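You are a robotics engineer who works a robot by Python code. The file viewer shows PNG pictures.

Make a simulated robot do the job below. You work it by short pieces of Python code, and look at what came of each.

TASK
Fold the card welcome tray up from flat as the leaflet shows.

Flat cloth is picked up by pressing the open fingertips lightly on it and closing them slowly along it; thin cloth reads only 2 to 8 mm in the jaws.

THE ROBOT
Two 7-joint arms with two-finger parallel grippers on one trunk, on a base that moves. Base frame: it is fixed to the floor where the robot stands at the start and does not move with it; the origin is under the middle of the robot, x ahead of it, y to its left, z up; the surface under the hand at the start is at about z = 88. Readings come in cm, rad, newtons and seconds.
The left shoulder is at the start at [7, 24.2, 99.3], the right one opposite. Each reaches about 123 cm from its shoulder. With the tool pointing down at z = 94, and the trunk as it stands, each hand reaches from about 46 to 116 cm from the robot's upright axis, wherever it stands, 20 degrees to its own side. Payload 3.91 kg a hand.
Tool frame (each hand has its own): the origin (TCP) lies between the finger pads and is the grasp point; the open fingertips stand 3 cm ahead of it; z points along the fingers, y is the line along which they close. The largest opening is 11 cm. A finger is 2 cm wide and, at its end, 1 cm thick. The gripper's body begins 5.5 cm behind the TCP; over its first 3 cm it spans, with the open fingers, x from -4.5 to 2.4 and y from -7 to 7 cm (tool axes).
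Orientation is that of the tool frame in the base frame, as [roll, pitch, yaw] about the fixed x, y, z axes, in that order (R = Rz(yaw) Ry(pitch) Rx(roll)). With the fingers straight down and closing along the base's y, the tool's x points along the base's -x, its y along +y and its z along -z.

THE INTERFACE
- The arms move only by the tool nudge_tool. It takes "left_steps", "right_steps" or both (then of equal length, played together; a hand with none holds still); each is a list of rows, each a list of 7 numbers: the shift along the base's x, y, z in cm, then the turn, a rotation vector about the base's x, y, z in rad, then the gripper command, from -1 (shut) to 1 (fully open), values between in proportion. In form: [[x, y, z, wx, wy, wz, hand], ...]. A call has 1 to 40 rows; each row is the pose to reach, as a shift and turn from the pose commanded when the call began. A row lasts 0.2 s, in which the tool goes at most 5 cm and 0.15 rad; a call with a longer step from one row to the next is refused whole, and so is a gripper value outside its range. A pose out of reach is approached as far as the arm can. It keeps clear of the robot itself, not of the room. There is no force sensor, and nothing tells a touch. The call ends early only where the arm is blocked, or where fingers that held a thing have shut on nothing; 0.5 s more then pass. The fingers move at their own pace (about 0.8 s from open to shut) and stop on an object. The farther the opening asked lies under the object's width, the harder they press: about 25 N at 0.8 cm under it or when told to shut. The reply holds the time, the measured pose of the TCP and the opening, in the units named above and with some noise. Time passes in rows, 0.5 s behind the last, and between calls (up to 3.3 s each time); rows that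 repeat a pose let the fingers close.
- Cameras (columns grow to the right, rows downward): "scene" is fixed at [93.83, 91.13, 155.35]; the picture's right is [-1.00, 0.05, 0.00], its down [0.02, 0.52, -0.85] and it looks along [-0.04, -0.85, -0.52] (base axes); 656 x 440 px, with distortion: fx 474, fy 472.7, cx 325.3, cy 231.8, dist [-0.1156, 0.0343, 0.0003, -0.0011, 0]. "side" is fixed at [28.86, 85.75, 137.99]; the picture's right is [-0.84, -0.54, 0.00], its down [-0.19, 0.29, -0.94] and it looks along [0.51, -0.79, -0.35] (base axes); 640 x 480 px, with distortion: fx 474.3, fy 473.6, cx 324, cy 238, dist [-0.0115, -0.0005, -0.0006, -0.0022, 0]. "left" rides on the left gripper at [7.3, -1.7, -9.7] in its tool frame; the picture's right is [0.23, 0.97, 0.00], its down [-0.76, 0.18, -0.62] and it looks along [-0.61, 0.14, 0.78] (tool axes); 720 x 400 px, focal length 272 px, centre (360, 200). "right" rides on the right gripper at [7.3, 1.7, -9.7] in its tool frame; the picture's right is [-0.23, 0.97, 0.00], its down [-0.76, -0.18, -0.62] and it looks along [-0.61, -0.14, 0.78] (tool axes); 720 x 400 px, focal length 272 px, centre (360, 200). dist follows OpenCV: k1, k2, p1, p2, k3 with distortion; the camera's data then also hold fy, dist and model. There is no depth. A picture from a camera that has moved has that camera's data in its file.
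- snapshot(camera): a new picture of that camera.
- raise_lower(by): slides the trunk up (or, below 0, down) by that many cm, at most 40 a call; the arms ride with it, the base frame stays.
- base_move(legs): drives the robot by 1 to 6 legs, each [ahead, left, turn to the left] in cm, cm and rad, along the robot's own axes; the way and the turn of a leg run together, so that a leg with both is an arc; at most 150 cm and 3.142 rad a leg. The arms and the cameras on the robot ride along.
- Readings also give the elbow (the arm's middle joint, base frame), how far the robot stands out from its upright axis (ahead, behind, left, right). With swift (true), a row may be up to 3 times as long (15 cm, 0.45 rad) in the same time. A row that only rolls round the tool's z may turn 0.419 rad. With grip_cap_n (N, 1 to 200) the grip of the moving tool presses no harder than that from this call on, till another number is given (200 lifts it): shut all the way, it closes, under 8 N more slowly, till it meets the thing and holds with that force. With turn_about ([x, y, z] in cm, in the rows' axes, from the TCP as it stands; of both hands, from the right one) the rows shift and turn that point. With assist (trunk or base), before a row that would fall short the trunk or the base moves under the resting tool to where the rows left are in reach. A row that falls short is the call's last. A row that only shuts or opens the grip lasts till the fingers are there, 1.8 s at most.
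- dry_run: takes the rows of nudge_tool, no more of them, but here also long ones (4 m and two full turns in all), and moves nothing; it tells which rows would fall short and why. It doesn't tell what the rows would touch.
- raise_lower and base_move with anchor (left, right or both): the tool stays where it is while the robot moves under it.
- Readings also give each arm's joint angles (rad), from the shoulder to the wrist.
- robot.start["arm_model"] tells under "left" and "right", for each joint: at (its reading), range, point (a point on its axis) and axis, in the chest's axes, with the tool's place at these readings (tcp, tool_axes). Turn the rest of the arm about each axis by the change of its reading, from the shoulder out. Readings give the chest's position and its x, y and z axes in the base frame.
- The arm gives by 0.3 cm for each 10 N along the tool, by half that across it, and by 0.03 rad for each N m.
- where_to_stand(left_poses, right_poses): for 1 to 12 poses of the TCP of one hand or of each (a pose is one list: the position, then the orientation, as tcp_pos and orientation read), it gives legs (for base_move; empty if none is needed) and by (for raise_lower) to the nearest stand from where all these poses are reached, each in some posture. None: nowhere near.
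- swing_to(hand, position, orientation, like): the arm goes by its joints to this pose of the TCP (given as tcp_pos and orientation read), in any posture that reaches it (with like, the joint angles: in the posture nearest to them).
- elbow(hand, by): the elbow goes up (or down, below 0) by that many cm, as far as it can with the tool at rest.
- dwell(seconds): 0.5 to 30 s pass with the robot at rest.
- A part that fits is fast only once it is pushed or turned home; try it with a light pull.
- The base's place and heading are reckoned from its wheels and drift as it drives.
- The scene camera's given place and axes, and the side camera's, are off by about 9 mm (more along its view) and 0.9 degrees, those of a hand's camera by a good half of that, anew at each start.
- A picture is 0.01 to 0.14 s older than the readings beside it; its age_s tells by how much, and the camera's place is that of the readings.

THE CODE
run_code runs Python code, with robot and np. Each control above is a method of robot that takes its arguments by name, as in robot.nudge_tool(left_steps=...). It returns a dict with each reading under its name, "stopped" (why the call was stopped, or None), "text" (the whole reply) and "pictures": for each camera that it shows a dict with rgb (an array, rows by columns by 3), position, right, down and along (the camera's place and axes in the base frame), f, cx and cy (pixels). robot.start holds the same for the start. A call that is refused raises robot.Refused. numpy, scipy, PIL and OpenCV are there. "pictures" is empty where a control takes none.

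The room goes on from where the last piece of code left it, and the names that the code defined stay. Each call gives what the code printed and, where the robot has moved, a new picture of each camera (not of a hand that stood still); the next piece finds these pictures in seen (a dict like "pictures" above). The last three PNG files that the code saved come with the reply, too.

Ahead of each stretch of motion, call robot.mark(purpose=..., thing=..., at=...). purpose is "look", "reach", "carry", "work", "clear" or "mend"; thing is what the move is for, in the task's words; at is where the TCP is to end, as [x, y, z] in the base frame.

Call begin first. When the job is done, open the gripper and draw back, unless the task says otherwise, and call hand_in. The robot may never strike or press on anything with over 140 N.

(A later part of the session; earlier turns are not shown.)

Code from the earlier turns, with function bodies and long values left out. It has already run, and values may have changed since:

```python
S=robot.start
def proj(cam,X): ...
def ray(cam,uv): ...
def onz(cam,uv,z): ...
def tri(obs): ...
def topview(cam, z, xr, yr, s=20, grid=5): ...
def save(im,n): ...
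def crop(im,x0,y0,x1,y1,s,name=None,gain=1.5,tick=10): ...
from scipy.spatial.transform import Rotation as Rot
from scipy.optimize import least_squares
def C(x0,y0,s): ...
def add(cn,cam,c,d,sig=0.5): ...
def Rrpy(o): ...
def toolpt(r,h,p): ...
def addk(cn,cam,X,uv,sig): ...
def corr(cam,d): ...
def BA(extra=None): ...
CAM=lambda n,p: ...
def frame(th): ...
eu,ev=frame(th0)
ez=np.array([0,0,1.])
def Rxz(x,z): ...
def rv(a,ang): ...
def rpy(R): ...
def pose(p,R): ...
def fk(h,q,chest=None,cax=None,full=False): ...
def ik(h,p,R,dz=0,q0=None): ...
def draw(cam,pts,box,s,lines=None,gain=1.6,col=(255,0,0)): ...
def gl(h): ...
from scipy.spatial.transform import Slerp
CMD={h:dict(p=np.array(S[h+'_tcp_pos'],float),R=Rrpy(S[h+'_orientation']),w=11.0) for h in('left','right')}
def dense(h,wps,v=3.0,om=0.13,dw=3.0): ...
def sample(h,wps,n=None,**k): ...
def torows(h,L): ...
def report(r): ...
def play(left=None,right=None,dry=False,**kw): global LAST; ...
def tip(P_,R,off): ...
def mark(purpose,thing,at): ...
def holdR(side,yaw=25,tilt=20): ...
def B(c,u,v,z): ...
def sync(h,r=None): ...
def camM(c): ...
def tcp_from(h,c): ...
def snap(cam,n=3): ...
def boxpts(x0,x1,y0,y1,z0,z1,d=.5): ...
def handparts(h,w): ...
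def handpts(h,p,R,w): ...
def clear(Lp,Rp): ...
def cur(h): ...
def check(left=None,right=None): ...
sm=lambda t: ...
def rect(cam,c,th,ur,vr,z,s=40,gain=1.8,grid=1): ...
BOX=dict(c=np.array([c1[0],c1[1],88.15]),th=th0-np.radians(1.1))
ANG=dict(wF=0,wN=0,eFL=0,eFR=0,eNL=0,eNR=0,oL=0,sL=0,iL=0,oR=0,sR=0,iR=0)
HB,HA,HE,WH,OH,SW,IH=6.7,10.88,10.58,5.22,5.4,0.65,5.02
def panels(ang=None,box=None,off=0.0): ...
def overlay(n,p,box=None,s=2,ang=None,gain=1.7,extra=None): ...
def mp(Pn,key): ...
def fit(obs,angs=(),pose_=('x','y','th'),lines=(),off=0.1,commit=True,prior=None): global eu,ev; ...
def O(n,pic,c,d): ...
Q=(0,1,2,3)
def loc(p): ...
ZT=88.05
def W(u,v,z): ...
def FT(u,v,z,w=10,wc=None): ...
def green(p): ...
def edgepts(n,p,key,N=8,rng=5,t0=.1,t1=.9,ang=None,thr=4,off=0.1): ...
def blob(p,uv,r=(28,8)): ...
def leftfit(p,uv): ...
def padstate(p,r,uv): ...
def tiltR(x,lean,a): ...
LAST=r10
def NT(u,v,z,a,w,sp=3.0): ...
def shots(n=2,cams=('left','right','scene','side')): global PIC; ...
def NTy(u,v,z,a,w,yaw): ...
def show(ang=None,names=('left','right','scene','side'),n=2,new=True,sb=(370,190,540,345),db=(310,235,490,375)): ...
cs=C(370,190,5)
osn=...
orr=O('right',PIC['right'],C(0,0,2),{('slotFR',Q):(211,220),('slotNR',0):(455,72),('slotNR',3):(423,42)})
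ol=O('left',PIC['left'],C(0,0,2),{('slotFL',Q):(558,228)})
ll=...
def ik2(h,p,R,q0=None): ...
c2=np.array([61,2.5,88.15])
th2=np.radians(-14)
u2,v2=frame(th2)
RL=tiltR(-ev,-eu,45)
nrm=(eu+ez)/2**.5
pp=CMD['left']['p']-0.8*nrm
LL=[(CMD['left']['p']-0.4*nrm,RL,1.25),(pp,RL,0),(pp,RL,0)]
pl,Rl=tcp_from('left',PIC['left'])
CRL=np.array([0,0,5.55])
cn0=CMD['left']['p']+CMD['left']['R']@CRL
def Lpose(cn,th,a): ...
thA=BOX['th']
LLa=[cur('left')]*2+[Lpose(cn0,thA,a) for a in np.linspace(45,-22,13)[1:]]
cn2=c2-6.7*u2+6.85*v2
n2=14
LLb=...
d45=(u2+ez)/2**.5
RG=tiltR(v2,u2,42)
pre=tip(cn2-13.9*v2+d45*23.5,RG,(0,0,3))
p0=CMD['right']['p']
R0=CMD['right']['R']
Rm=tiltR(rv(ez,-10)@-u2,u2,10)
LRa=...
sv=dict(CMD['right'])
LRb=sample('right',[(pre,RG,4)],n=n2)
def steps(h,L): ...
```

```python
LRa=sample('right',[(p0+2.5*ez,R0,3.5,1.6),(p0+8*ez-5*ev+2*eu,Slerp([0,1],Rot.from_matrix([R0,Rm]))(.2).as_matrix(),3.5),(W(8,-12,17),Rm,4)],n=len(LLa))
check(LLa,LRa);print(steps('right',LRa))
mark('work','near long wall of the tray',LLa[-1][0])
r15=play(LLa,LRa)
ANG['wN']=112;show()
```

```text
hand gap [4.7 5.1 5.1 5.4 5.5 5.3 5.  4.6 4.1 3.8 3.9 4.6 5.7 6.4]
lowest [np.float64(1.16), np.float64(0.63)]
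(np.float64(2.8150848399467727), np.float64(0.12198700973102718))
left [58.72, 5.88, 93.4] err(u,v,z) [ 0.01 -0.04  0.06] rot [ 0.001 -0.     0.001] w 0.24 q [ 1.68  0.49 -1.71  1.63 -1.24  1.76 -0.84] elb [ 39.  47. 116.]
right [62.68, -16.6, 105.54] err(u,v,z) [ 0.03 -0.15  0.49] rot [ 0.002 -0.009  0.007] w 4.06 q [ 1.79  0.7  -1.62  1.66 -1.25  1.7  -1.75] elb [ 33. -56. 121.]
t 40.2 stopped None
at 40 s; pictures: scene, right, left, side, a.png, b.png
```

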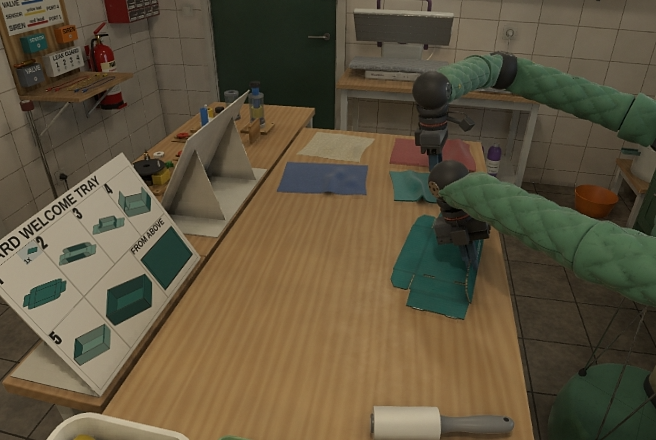

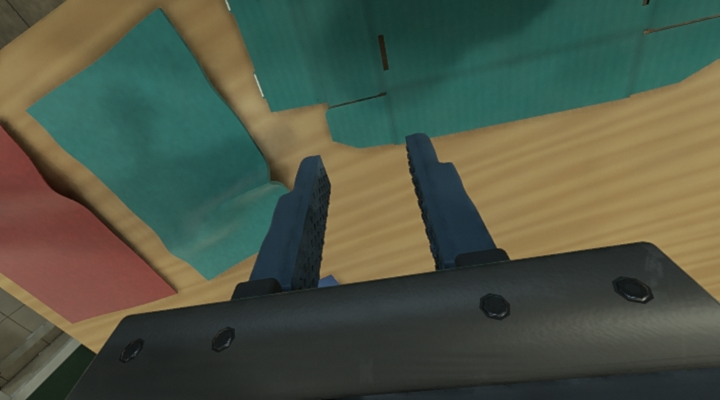

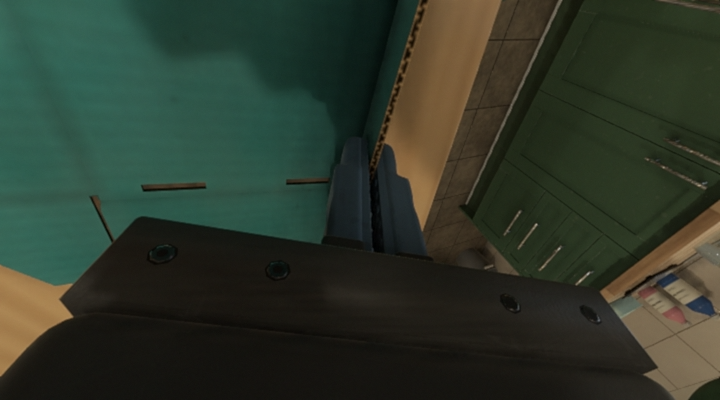

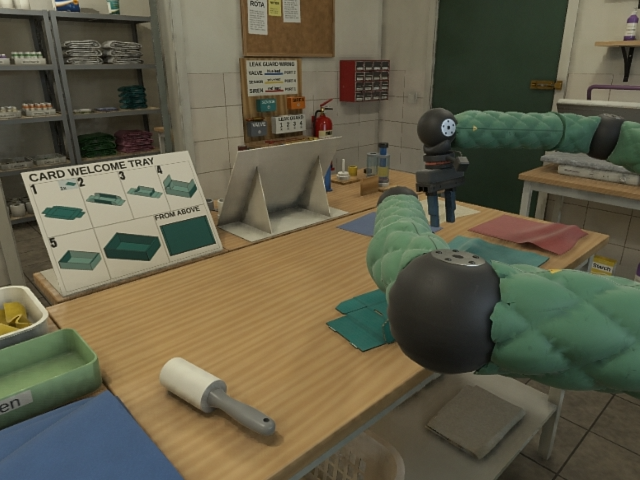

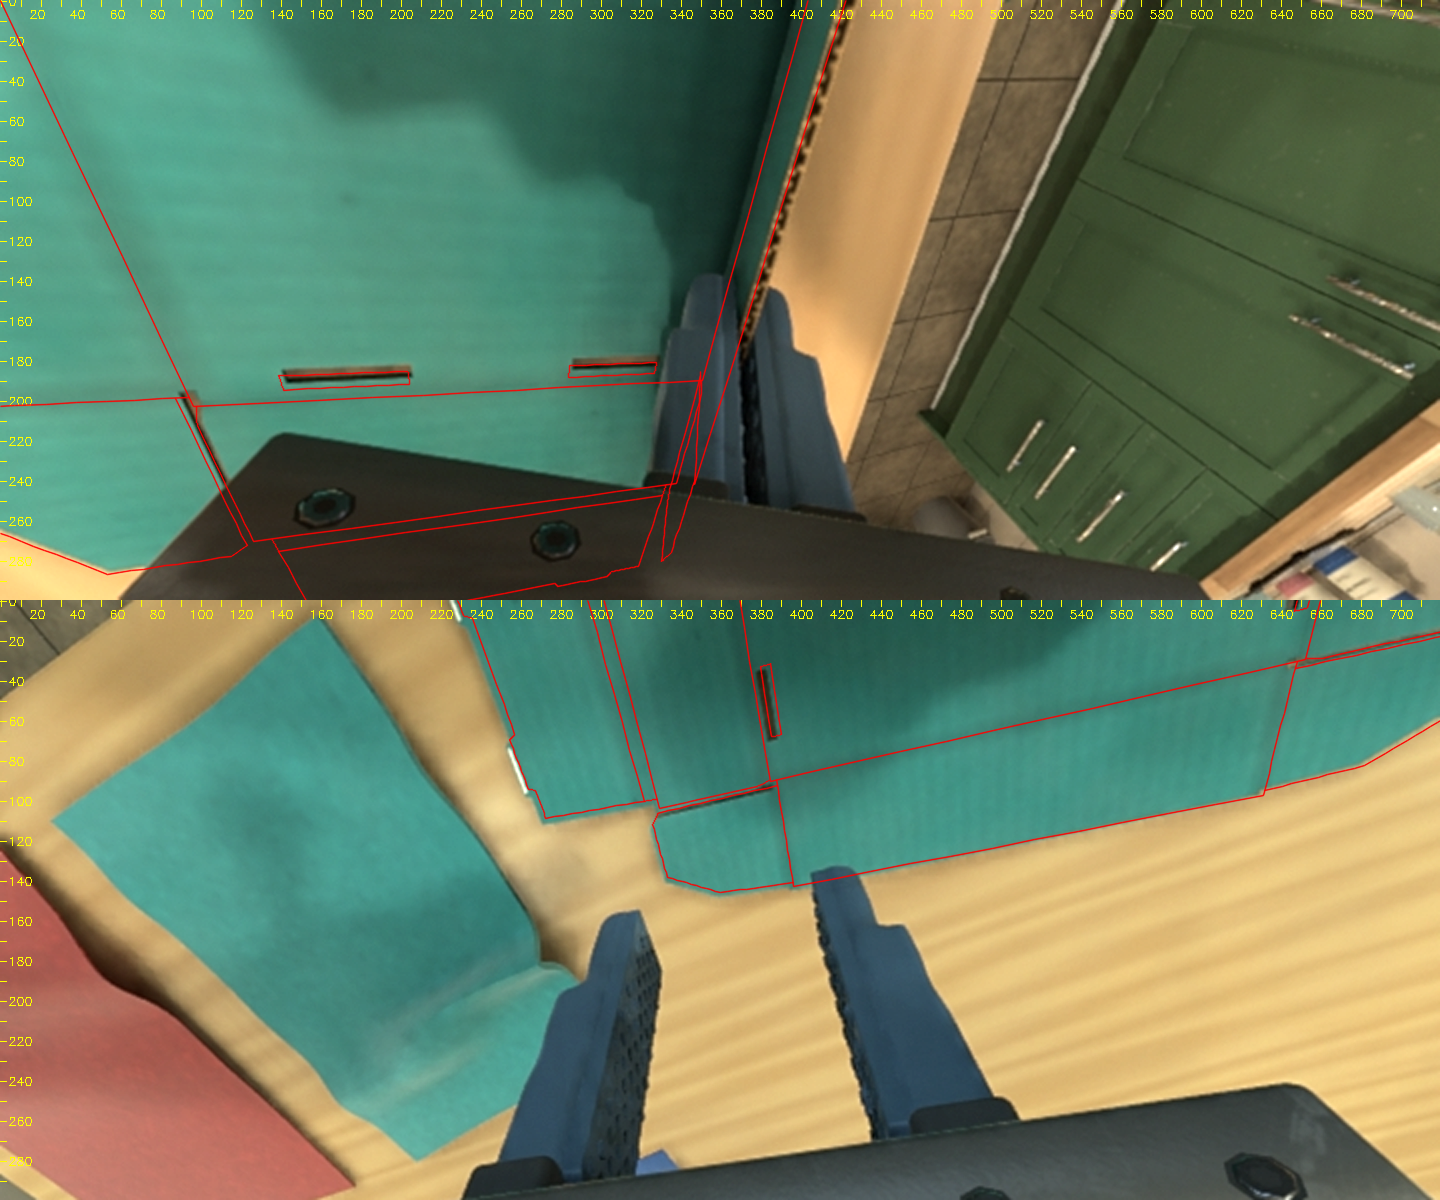

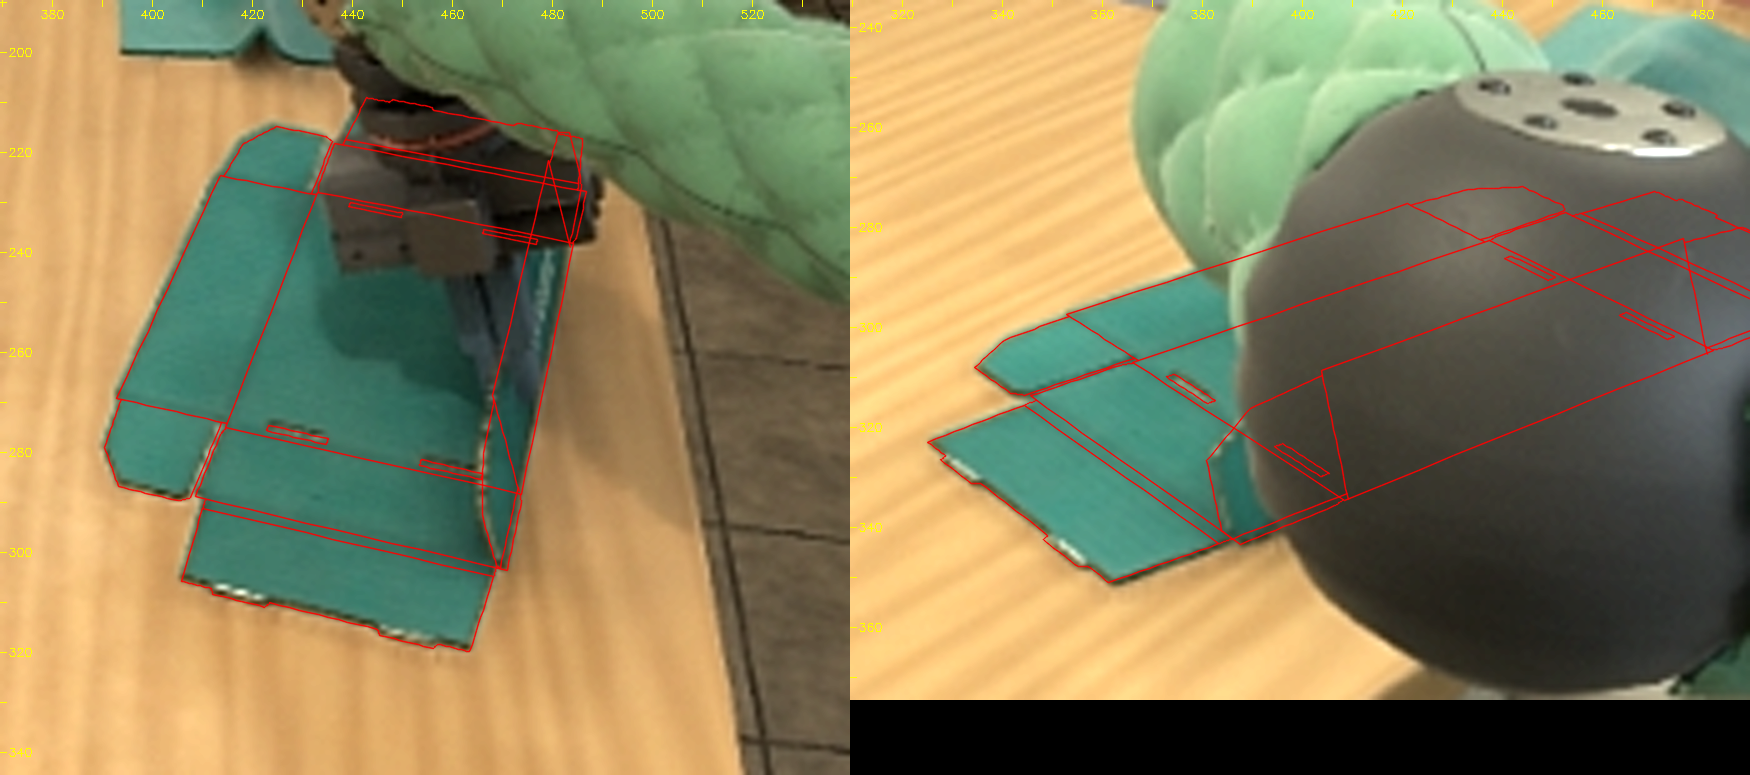

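```python
pr,Rr=tcp_from('right',PIC['right']);print(pr-CMD['right']['p'])
CMD['right']['p']=CMD['right']['p']+np.array([0,-.05,.5])
LRb=sample('right',[(pre,RG,4)],n=n2);print(steps('right',LRb));check(LLb,LRb)
mark('carry','card welcome tray',LLb[-1][0])
r16=play(LLb[:7],LRb[:7])
def boxfromL(wn,pic=None):
    pl,Rl=tcp_from('left',pic or PIC['left']);v=-Rl[:,0];th=np.arctan2(-v[0],v[1]);u,v=frame(th)
    a=np.degrees(np.arctan2(Rl[:,2]@u,-Rl[2,2]));beta=np.radians(wn-(90-a))
    global eu,ev
    BOX.update(c=pl+Rl@CRL-6.83*v+6.7*(u*np.cos(beta)+ez*np.sin(beta)),th=th,ru=0,rv=-beta);ANG['wN']=wn;eu,ev=u,v
shots();boxfromL(88);show(new=False)
```

```text
[ 0.091 -0.255  0.589]
(np.float64(0.8930673237007551), np.float64(0.10598632619033649))
hand gap [ 7.1  7.3  7.1  8.2 10.5 13.1 14.8 15.7 16.8 18.  19.2 19.8 20.4 21.2]
lowest [np.float64(1.67), np.float64(14.27)]
left [55.31, 9.11, 94.06] err(u,v,z) [-0.07 -0.06 -0.02] rot [ 0.003 -0.001 -0.002] w 0.24 q [ 1.7   0.72 -1.69  2.02 -1.68  1.38 -0.59] elb [ 33.  57. 117.]
right [66.9, -11.69, 106.58] err(u,v,z) [0.03 0.2  0.06] rot [-0.006 -0.005  0.009] w 4.06 q [ 1.86  0.49 -1.79  1.35 -0.96  1.85 -1.17] elb [ 38. -46. 125.]
t 42.6 stopped None
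at 43 s; pictures: scene, right, left, side, a.png, b.png
```

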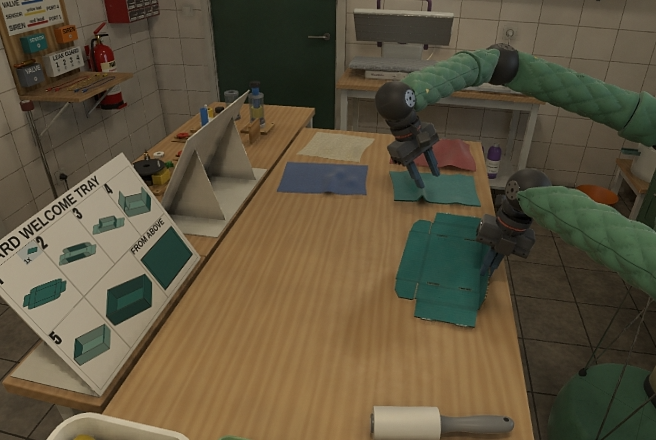

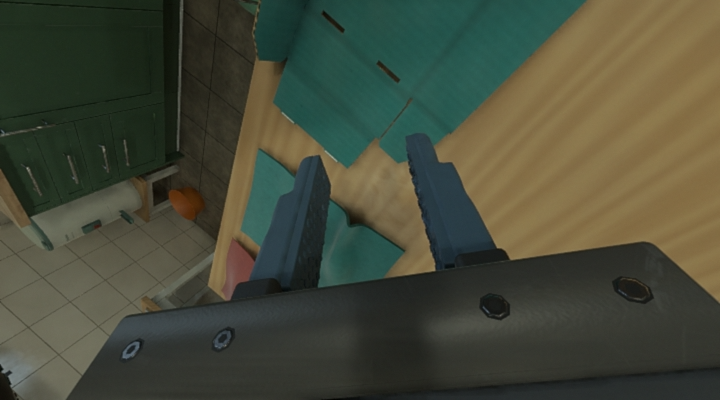

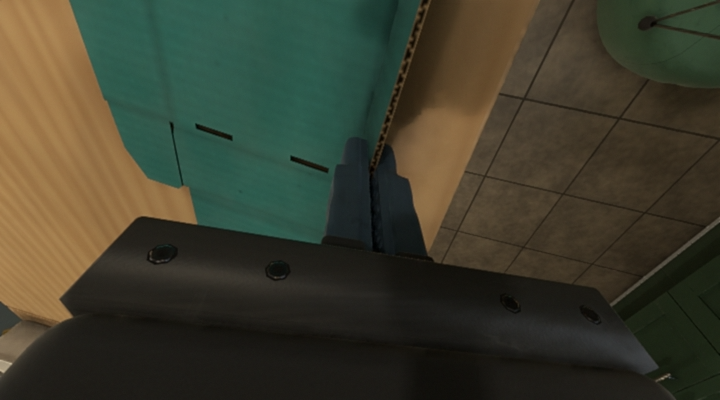

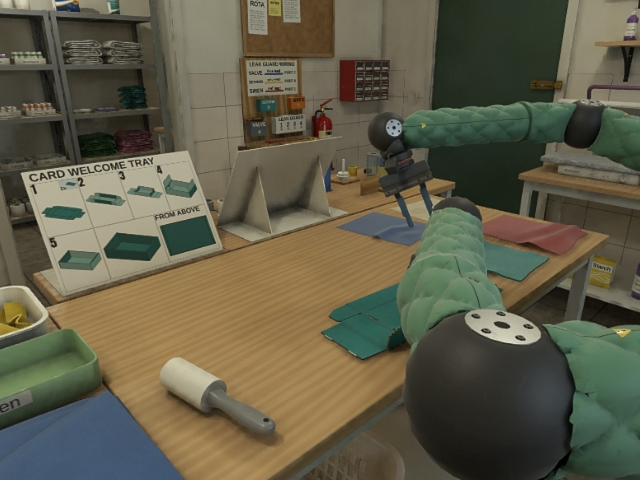

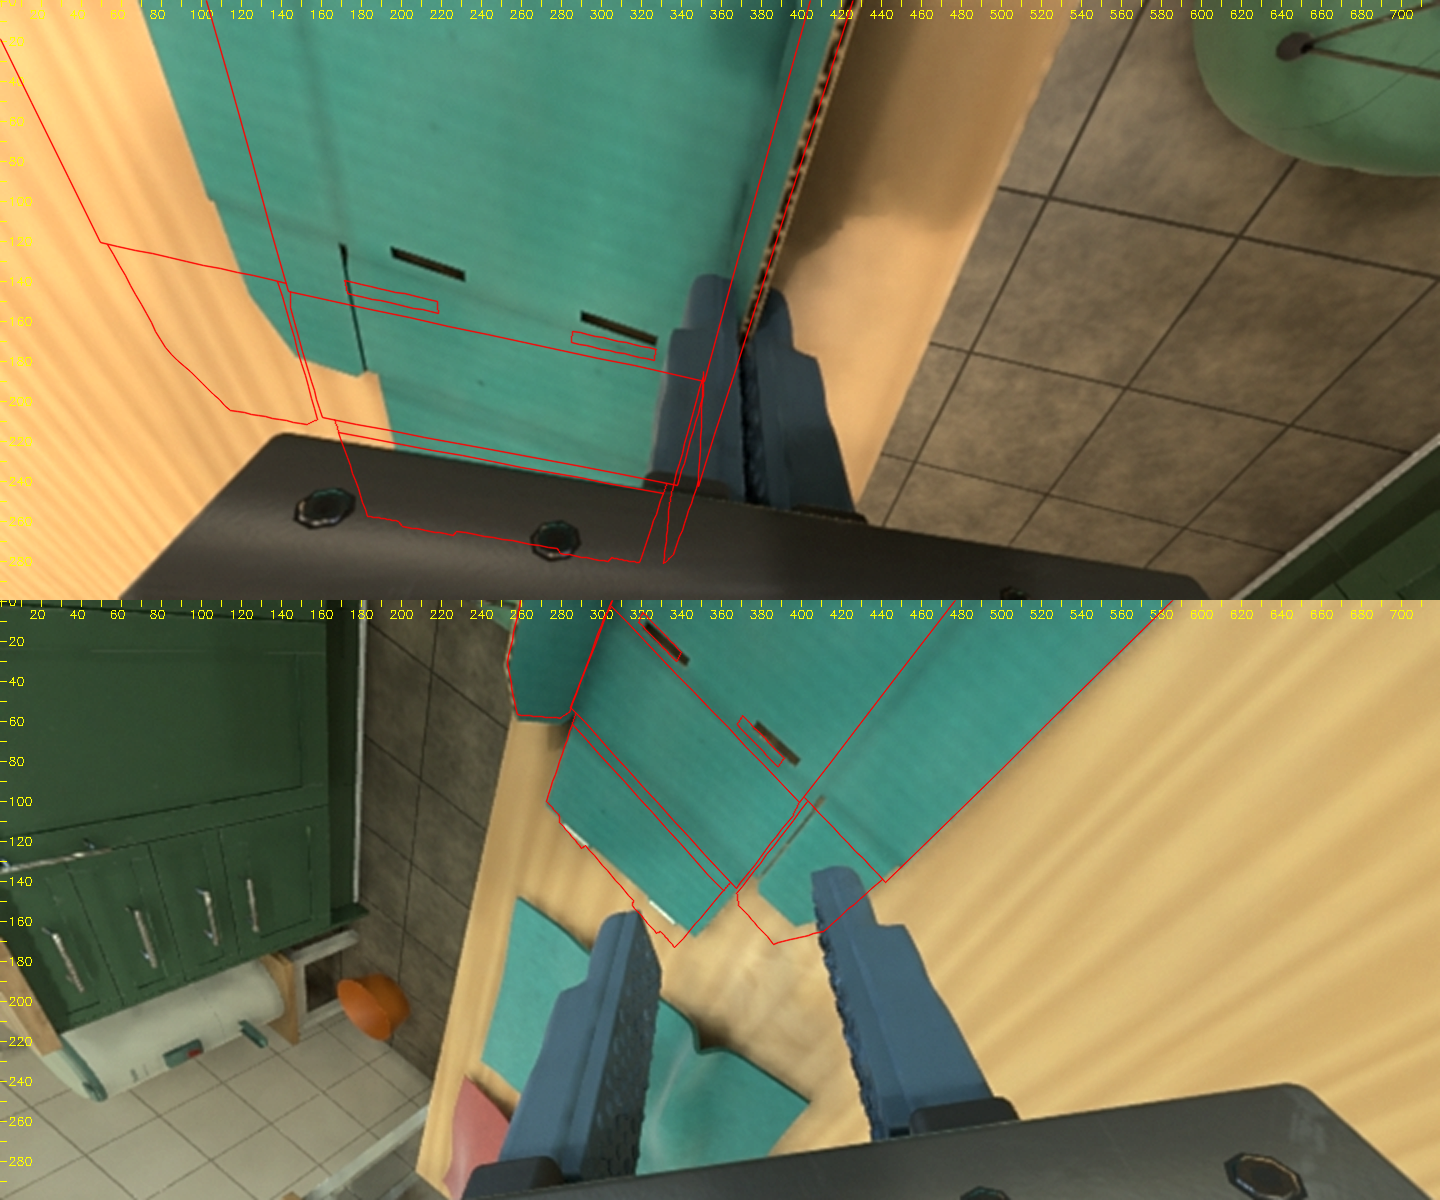

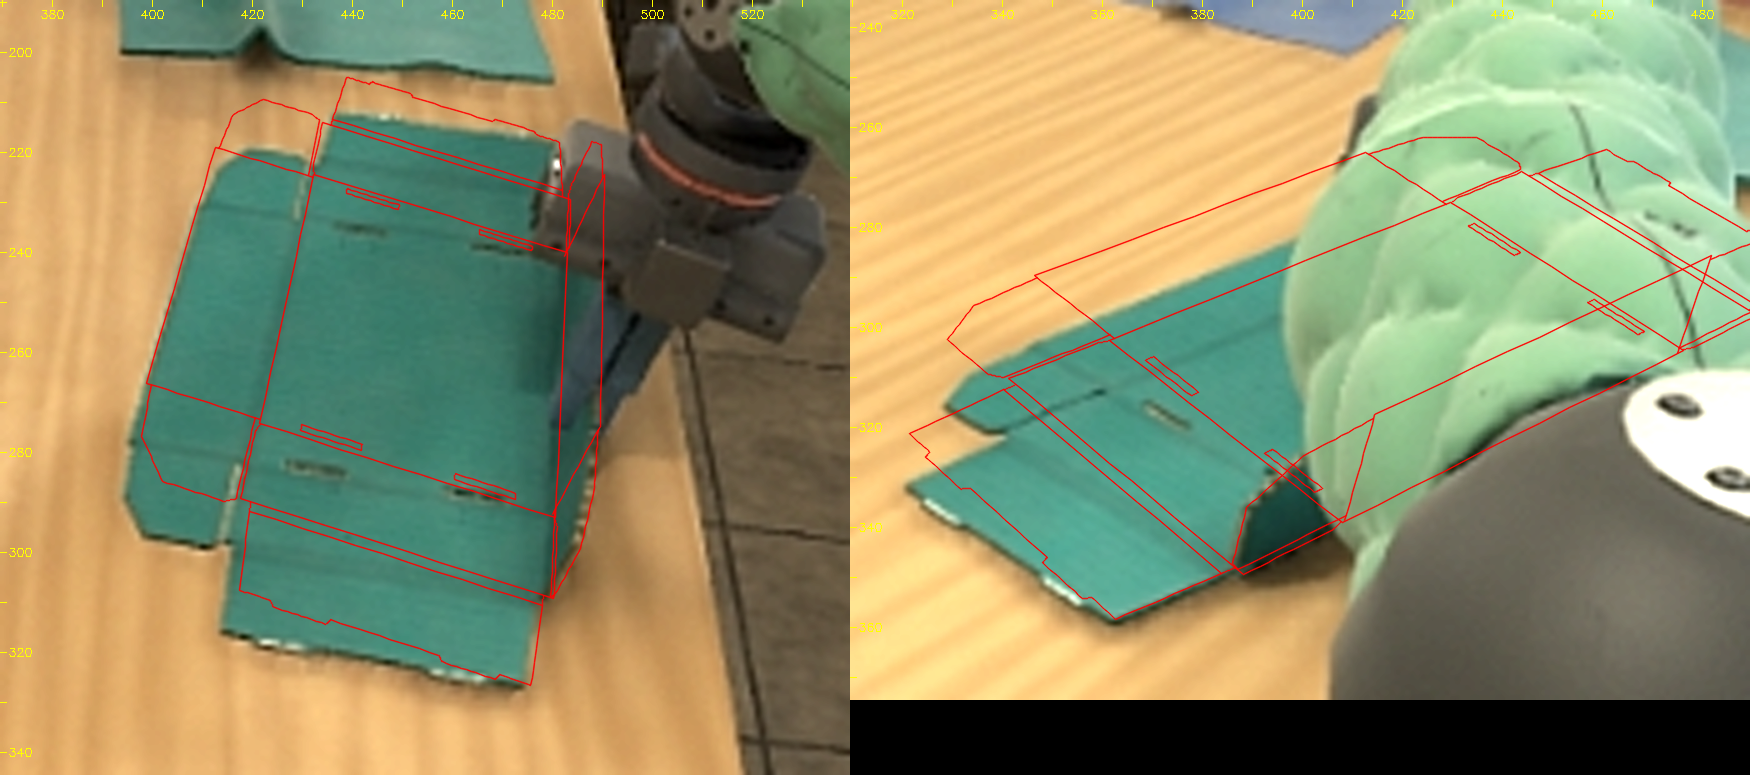

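```python
r17=play(LLb[7:11])
shots()
def fitwn(obs,w0=70):
    c=CAM('left',PIC['left'])
    def f(p):
        boxfromL(p[0]);Pn=panels(off=.1)
        return np.concatenate([proj(c,mp(Pn,k)+ev*p[1])[0]-uv for _,_,k,uv in obs])
    s=least_squares(f,[w0,0]);f(s.x);print(s.x,s.fun.round(1),'beta',-np.degrees(BOX['rv']))
boxfromL(68);show(new=False)
```

```text
left [53.27, 11.03, 93.23] err(u,v,z) [-0.16 -0.08 -0.16] rot [ 0.003  0.003 -0.003] w 0.24 q [ 1.68  0.83 -1.72  2.21 -2.08  1.25 -0.35] elb [ 30.  62. 115.]
right [66.89, -11.68, 106.57] err(u,v,z) [0.04 0.21 0.05] rot [-0.007 -0.004  0.009] w 4.06 q [ 1.86  0.49 -1.79  1.35 -0.96  1.85 -1.17] elb [ 38. -46. 125.]
t 43.9 stopped None
at 44 s; pictures: scene, left, side, a.png, b.png
```

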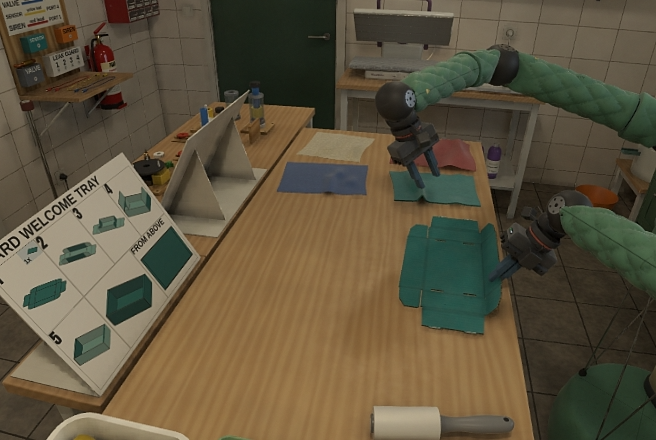

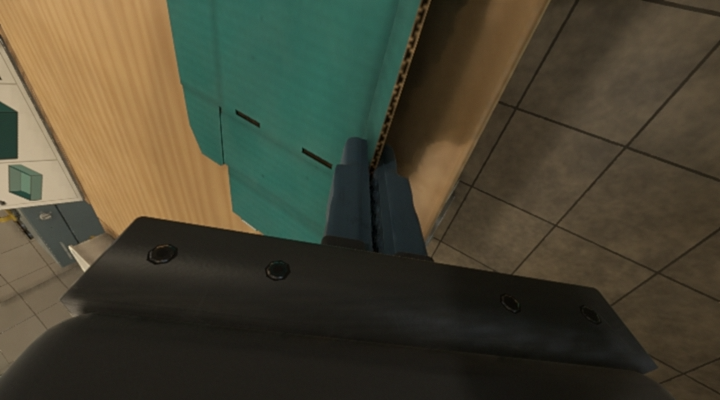

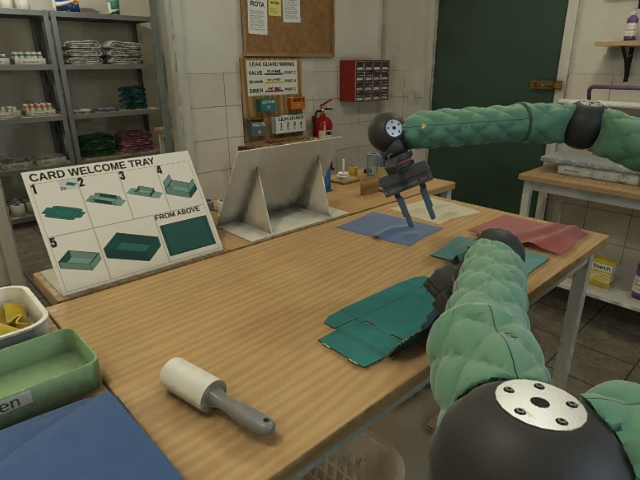

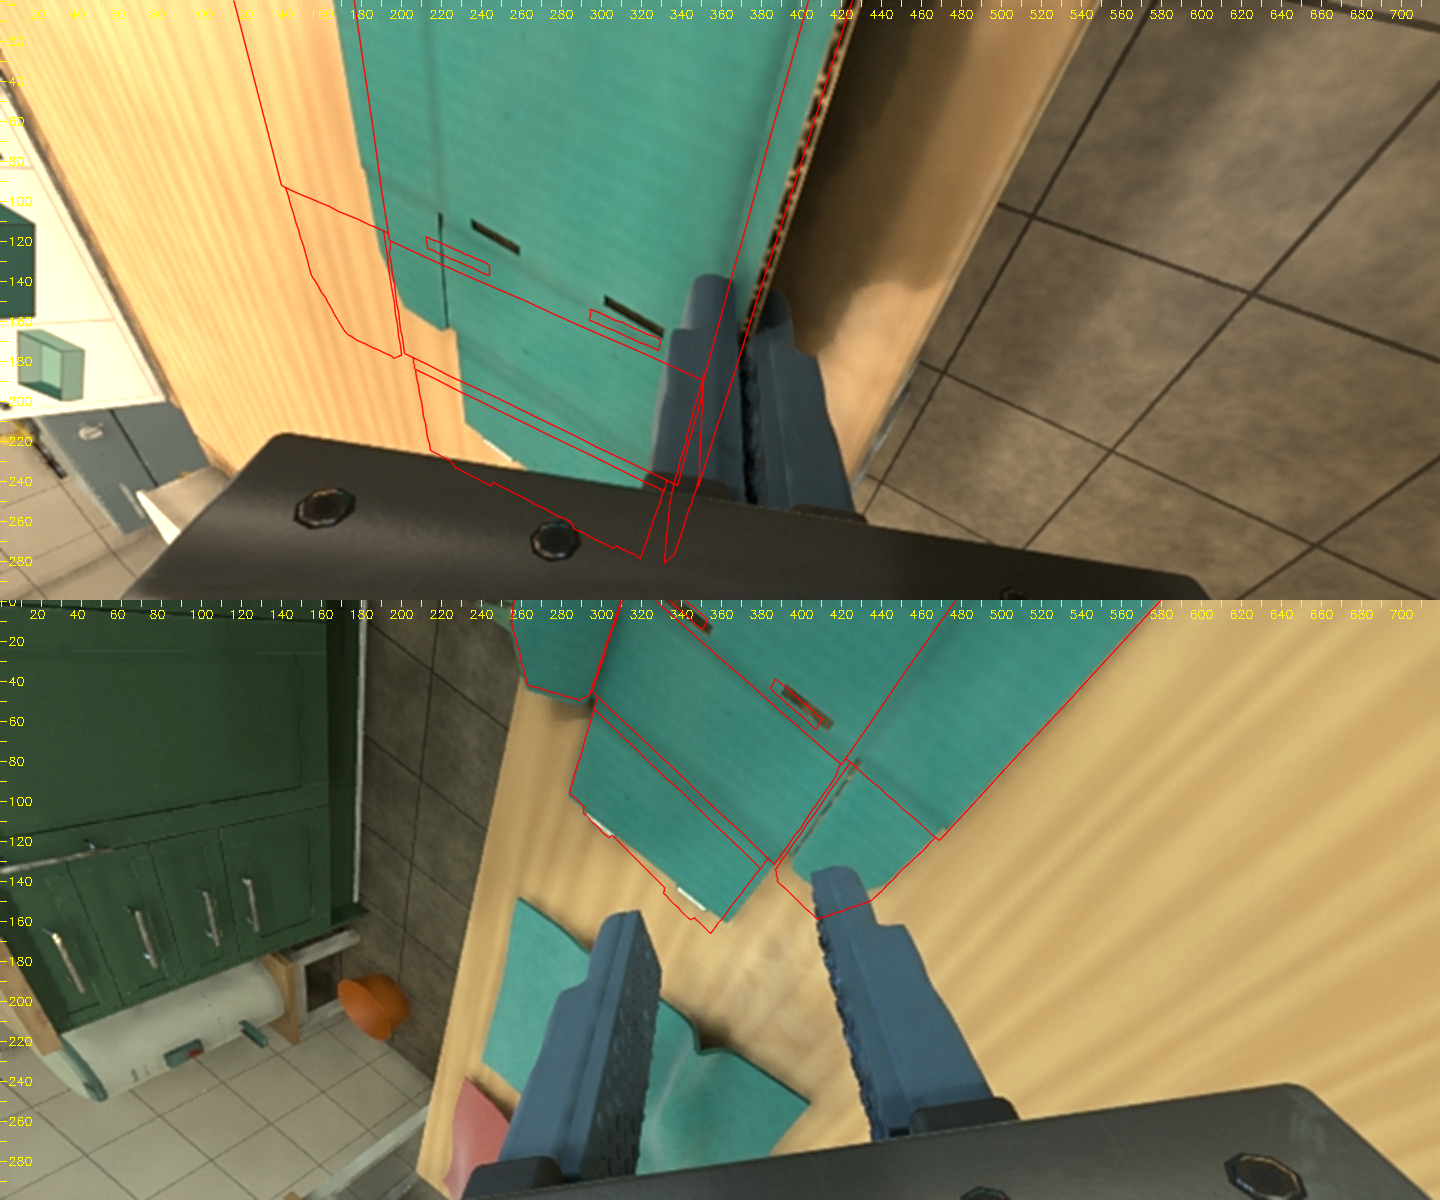

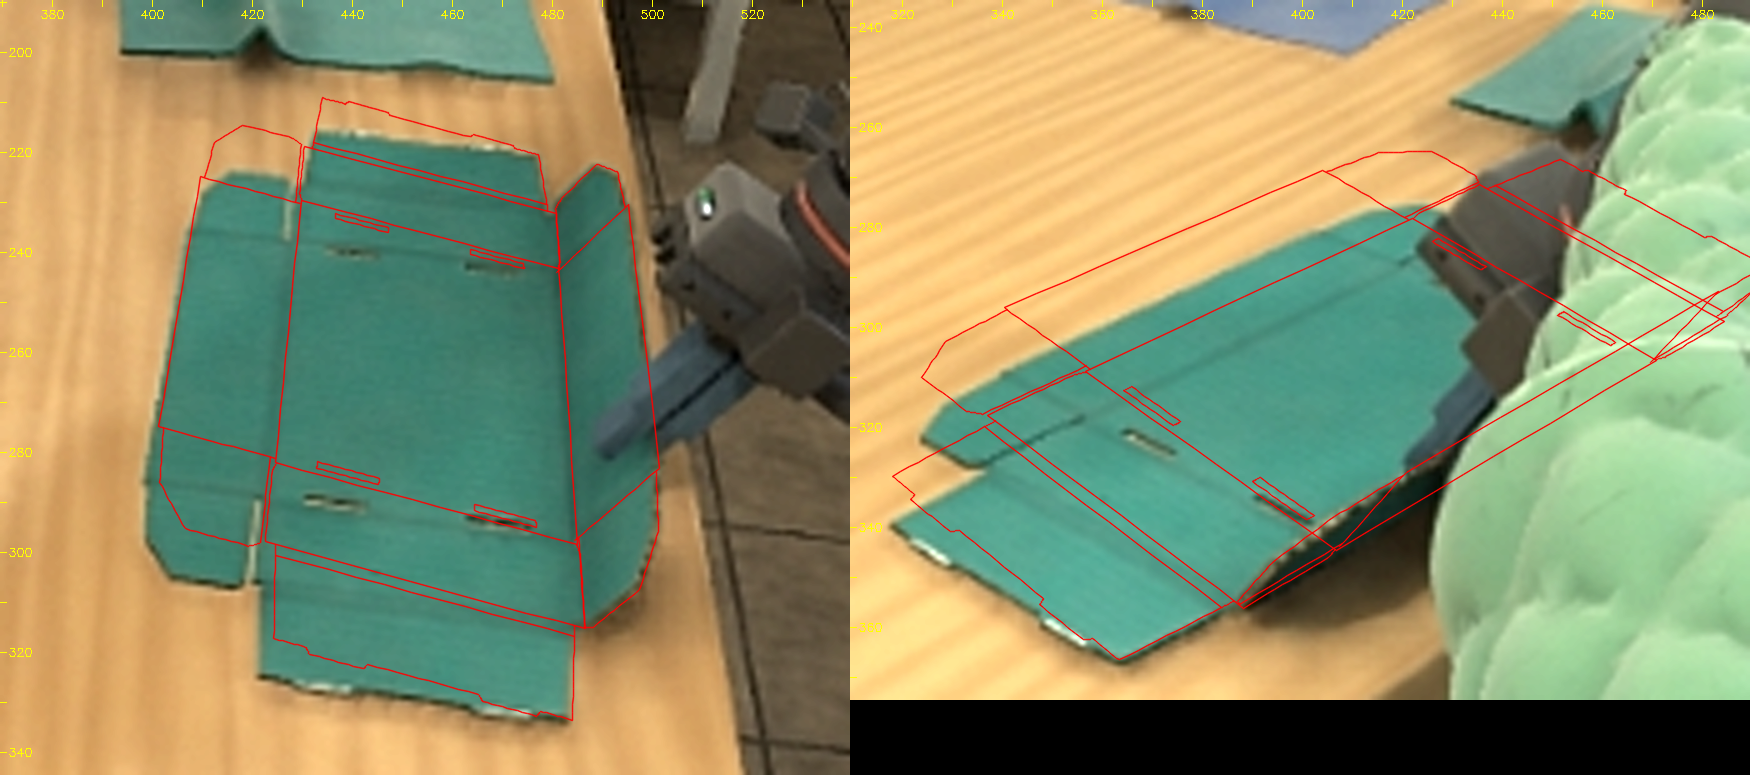

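```python
fitwn(O('left',PIC['left'],C(0,0,2),{('slotFL',Q):(495,237),('slotNL',Q):(634,317),('wF',1):(361,166)}))
fitwn(O('left',PIC['left'],C(0,0,2),{('slotFL',Q):(495,237),('slotNL',Q):(634,317)}))
LLc=[Lpose(cn2+ez*dz,th2,a) for dz,a in((.4,36),(1.2,40),(2.2,43),(3,46))]
print(steps('left',LLc))
r18=play(LLc)
shots();boxfromL(45);show(new=False)
```

```text
[57.602 -0.242] [ 0.  -0.1  0.   0.  -0.   0.1] beta -0.9638289181357536
[57.625 -0.239] [-0.  -0.1  0.   0.1] beta -0.9411433244714047
(np.float64(0.8362776338014936), np.float64(0.0823688981936518))
left [52.05, 11.75, 95.54] err(u,v,z) [-0.23 -0.05  0.03] rot [-0.002 -0.001  0.001] w 0.24 q [ 1.65  0.88 -1.7   2.32 -2.38  1.24 -0.21] elb [ 27.  64. 113.]
right [66.87, -11.7, 106.61] err(u,v,z) [0.03 0.18 0.09] rot [-0.007 -0.004  0.009] w 4.06 q [ 1.86  0.49 -1.79  1.35 -0.96  1.85 -1.17] elb [ 38. -46. 125.]
t 45.2 stopped None
at 45 s; pictures: scene, left, side, a.png, b.png
```

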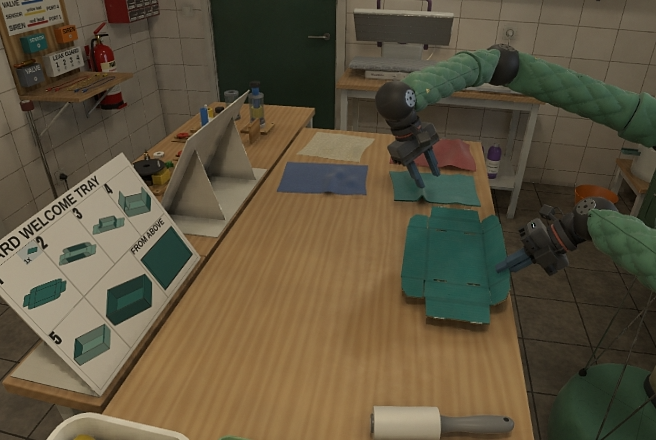

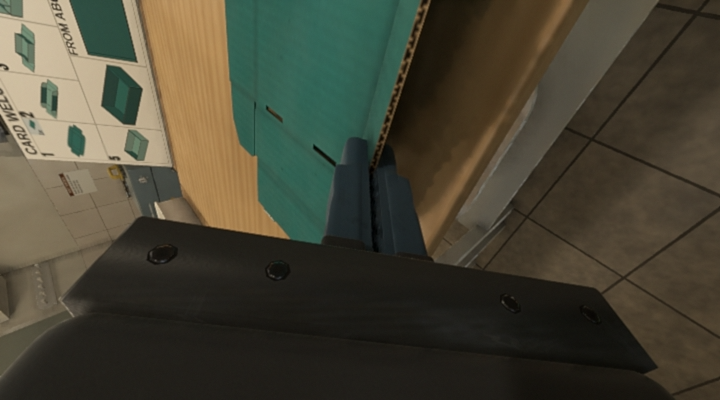

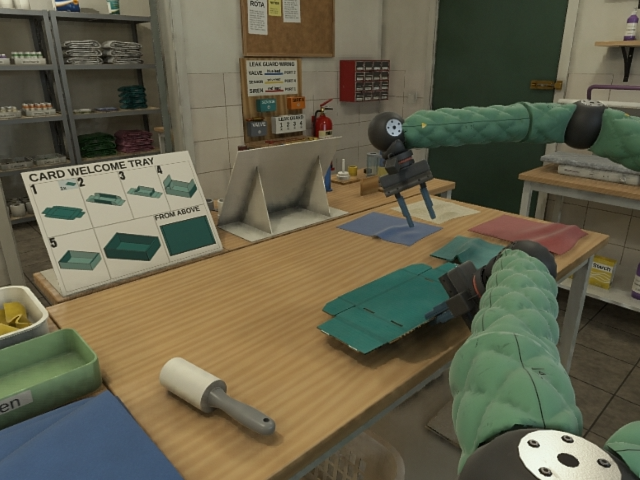

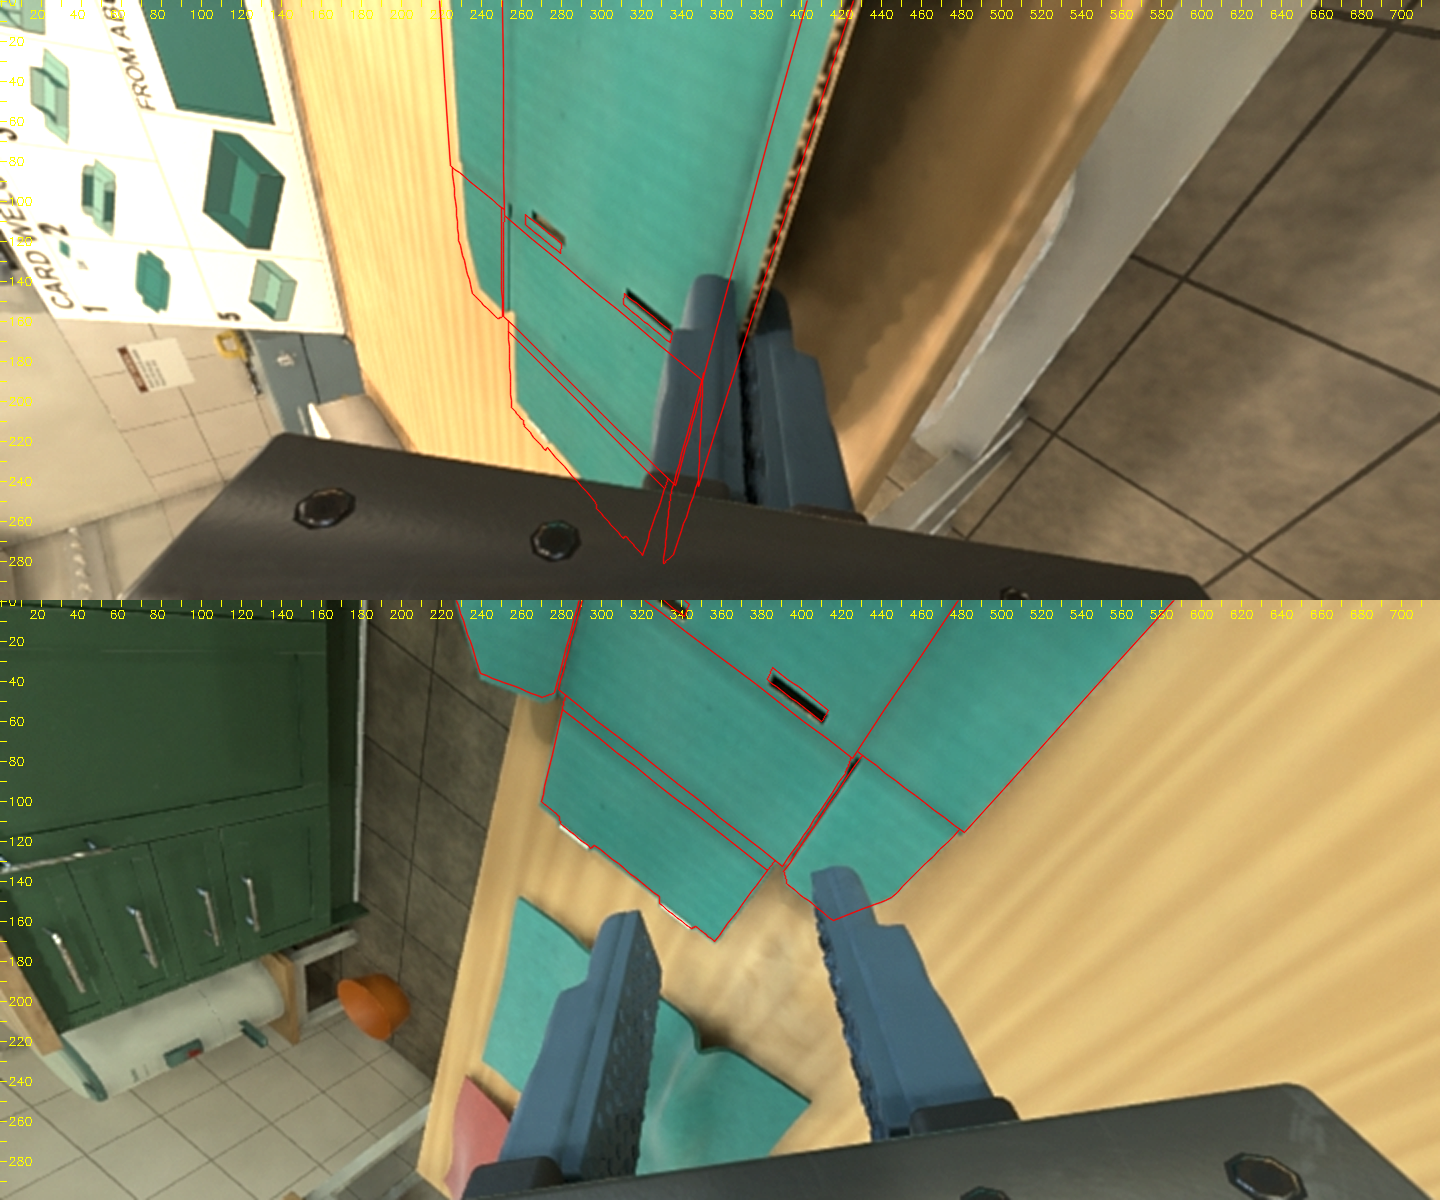

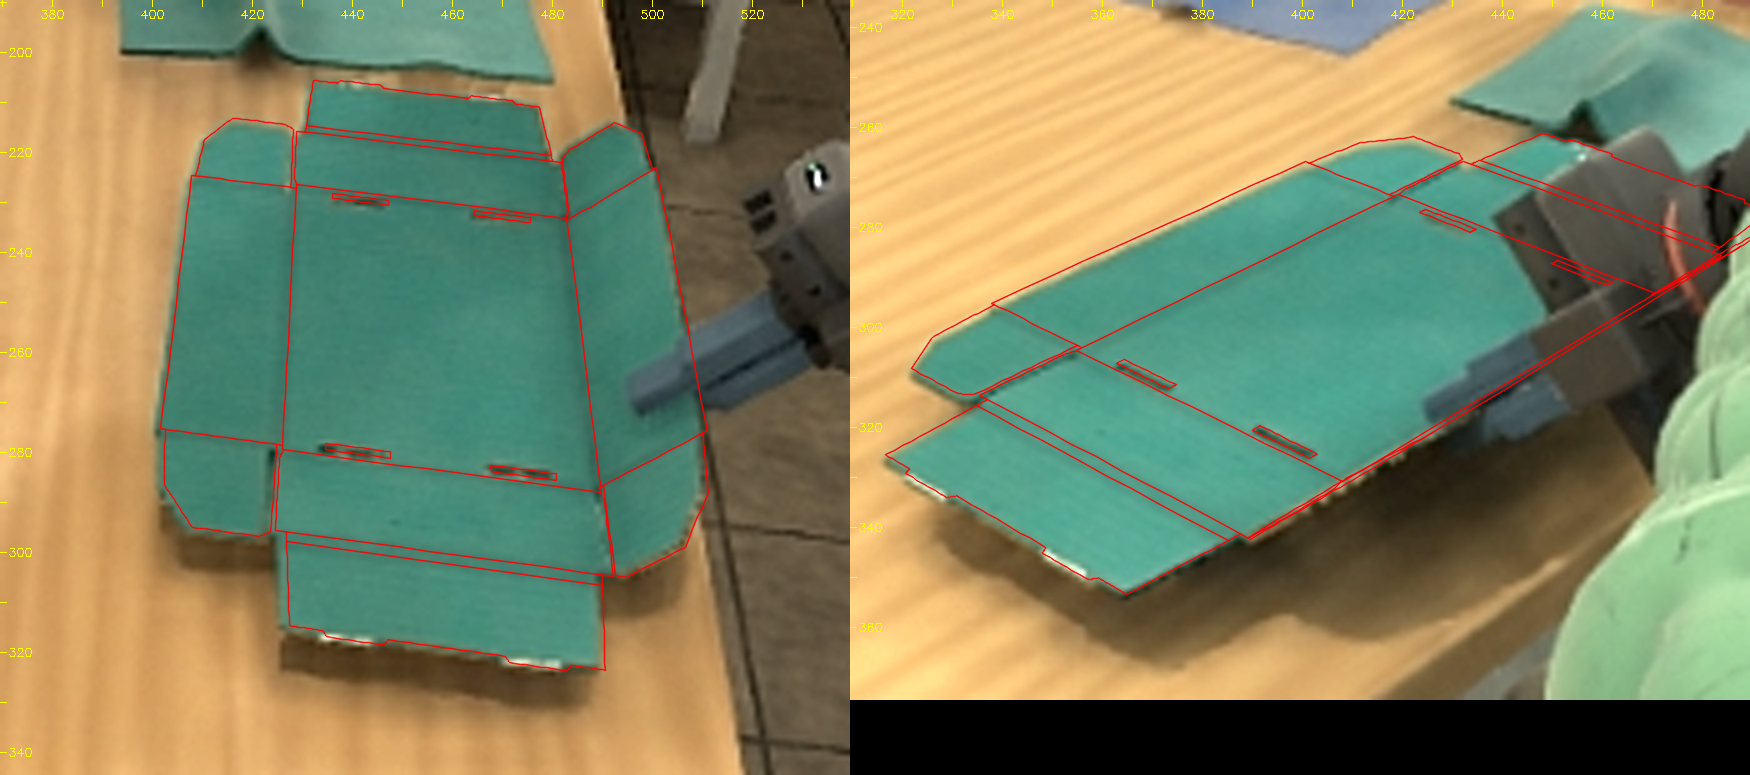

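```python
fitwn(O('left',PIC['left'],C(0,0,2),{('slotFL',Q):(548,226),('wF',1):(460,161)}),45)
ol=O('left',PIC['left'],C(0,0,2),{('slotFL',Q):(548,226),('wF',1):(460,161)})
orr=O('right',PIC['right'],C(0,0,2),{('slotFR',Q):(797,97),('wF',2):(964,234),('iR',1):(714,342),('iR',10):(541,205)})
osn=O('scene',PIC['scene'],cs,{('iL',1):(284,628),('iL',10):(600,668),('slotFL',Q):(352,453),('slotNL',Q):(521,474),('slotFR',Q):(358,203),('iR',1):(312,84)})
fit(ol+orr+osn,angs=('oL','oR','wF'),pose_=('x','y','z','th','ru','rv'),commit=False)
fit(ol+orr+osn,pose_=('x','y','z','th','ru','rv'))
Pn=panels();print(Pn['base'],Pn['wF'])
VR=-8.0
Cf=Pn['wF'][0]+(Pn['wF'][3]-Pn['wF'][0])*(HE-VR)/(2*HE)
def RE(Cf,phi,ta,w,dep=2.7,extra=np.zeros(3)):
    R=tiltR(ev,eu,ta);f=np.radians(phi);E=Cf+WH*(eu*np.cos(f)+ez*np.sin(f))+0.1*(eu*np.sin(f)-ez*np.cos(f))
    return (tip(E+extra,R,(0,w/2,3-dep)),R,w)
print(tiltR(ev,eu,45))
g=RE(Cf,0,45,4.6,extra=0.4*(eu-ez))
pre=(g[0]+3.5*eu+.3*ez,g[1],4.6);pre0=(g[0]+6*eu+5*ez,g[1],4.6)
LR=sample('right',[pre0,pre+(2,)])
check(None,LR+[g]);print(ik2('right',*g[:2]),ik2('right',*pre[:2]),ik2('right',*RE(Cf,45,45,.2)[:2]))
play(None,LR+[g,RE(Cf,45,45,.2)],dry=True)
```

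```text
[43.467 -0.241] [ 0.2  0.6 -0.1 -0.6] beta -0.5153477274556693
c [60.926  2.396 91.588] th -14.14 {'ru': np.float64(-0.0), 'rv': np.float64(0.2)} {'oL': 0.3, 'oR': 0.5, 'wF': -0.6} res [ 0.   0.6  0.  -0.3  0.5  0.5 -0.5 -0.1  0.5 -0.2 -0.  -0.5 -0.  -0.   0.   0.   0.6  0.2 -0.5 -0.2 -0.  -0.2 -0.  -0.4]
c [60.92   2.39  91.625] th -14.13 {'ru': np.float64(-0.1), 'rv': np.float64(0.4)} {} res [-0.   0.5 -0.2 -0.4  0.3  0.5 -0.6  0.   0.6 -0.3  0.  -0.4 -0.   0.4  0.   0.1  0.6  0.1 -0.4 -0.5  0.  -0.4 -0.1 -0.1]
[[70.074 11.305 91.564]
 [64.761 -9.796 91.591]
 [51.767 -6.524 91.687]
 [57.08  14.577 91.659]
 [70.074 11.305 91.564]] [[ 70.001  11.014  91.564]
 [ 75.062   9.74   91.527]
 [ 69.896 -10.78   91.554]
 [ 64.834  -9.505  91.591]]
[[ 0.244  0.686 -0.686]
 [ 0.97  -0.173  0.173]
 [-0.    -0.707 -0.707]]
hand gap [23.6 23.7 23.9 24.3 24.2 24.4 23.6 22.8 22.  19.3]
lowest [np.float64(4.67), np.float64(0.44)]
(array([ 1.8 ,  0.32, -2.13,  1.11, -0.54,  1.77, -0.7 ]), np.float64(0.24), array([ 42., -38., 121.])) (array([ 1.78,  0.26, -2.17,  0.97, -0.52,  1.83, -0.77]), np.float64(0.18), array([ 43., -35., 120.])) (array([ 1.83,  0.32, -2.13,  1.13, -0.52,  1.78, -0.69]), np.float64(0.23), array([ 41., -38., 123.]))
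11 rows; every row is in reach
at 45 s; pictures: scene, side
```

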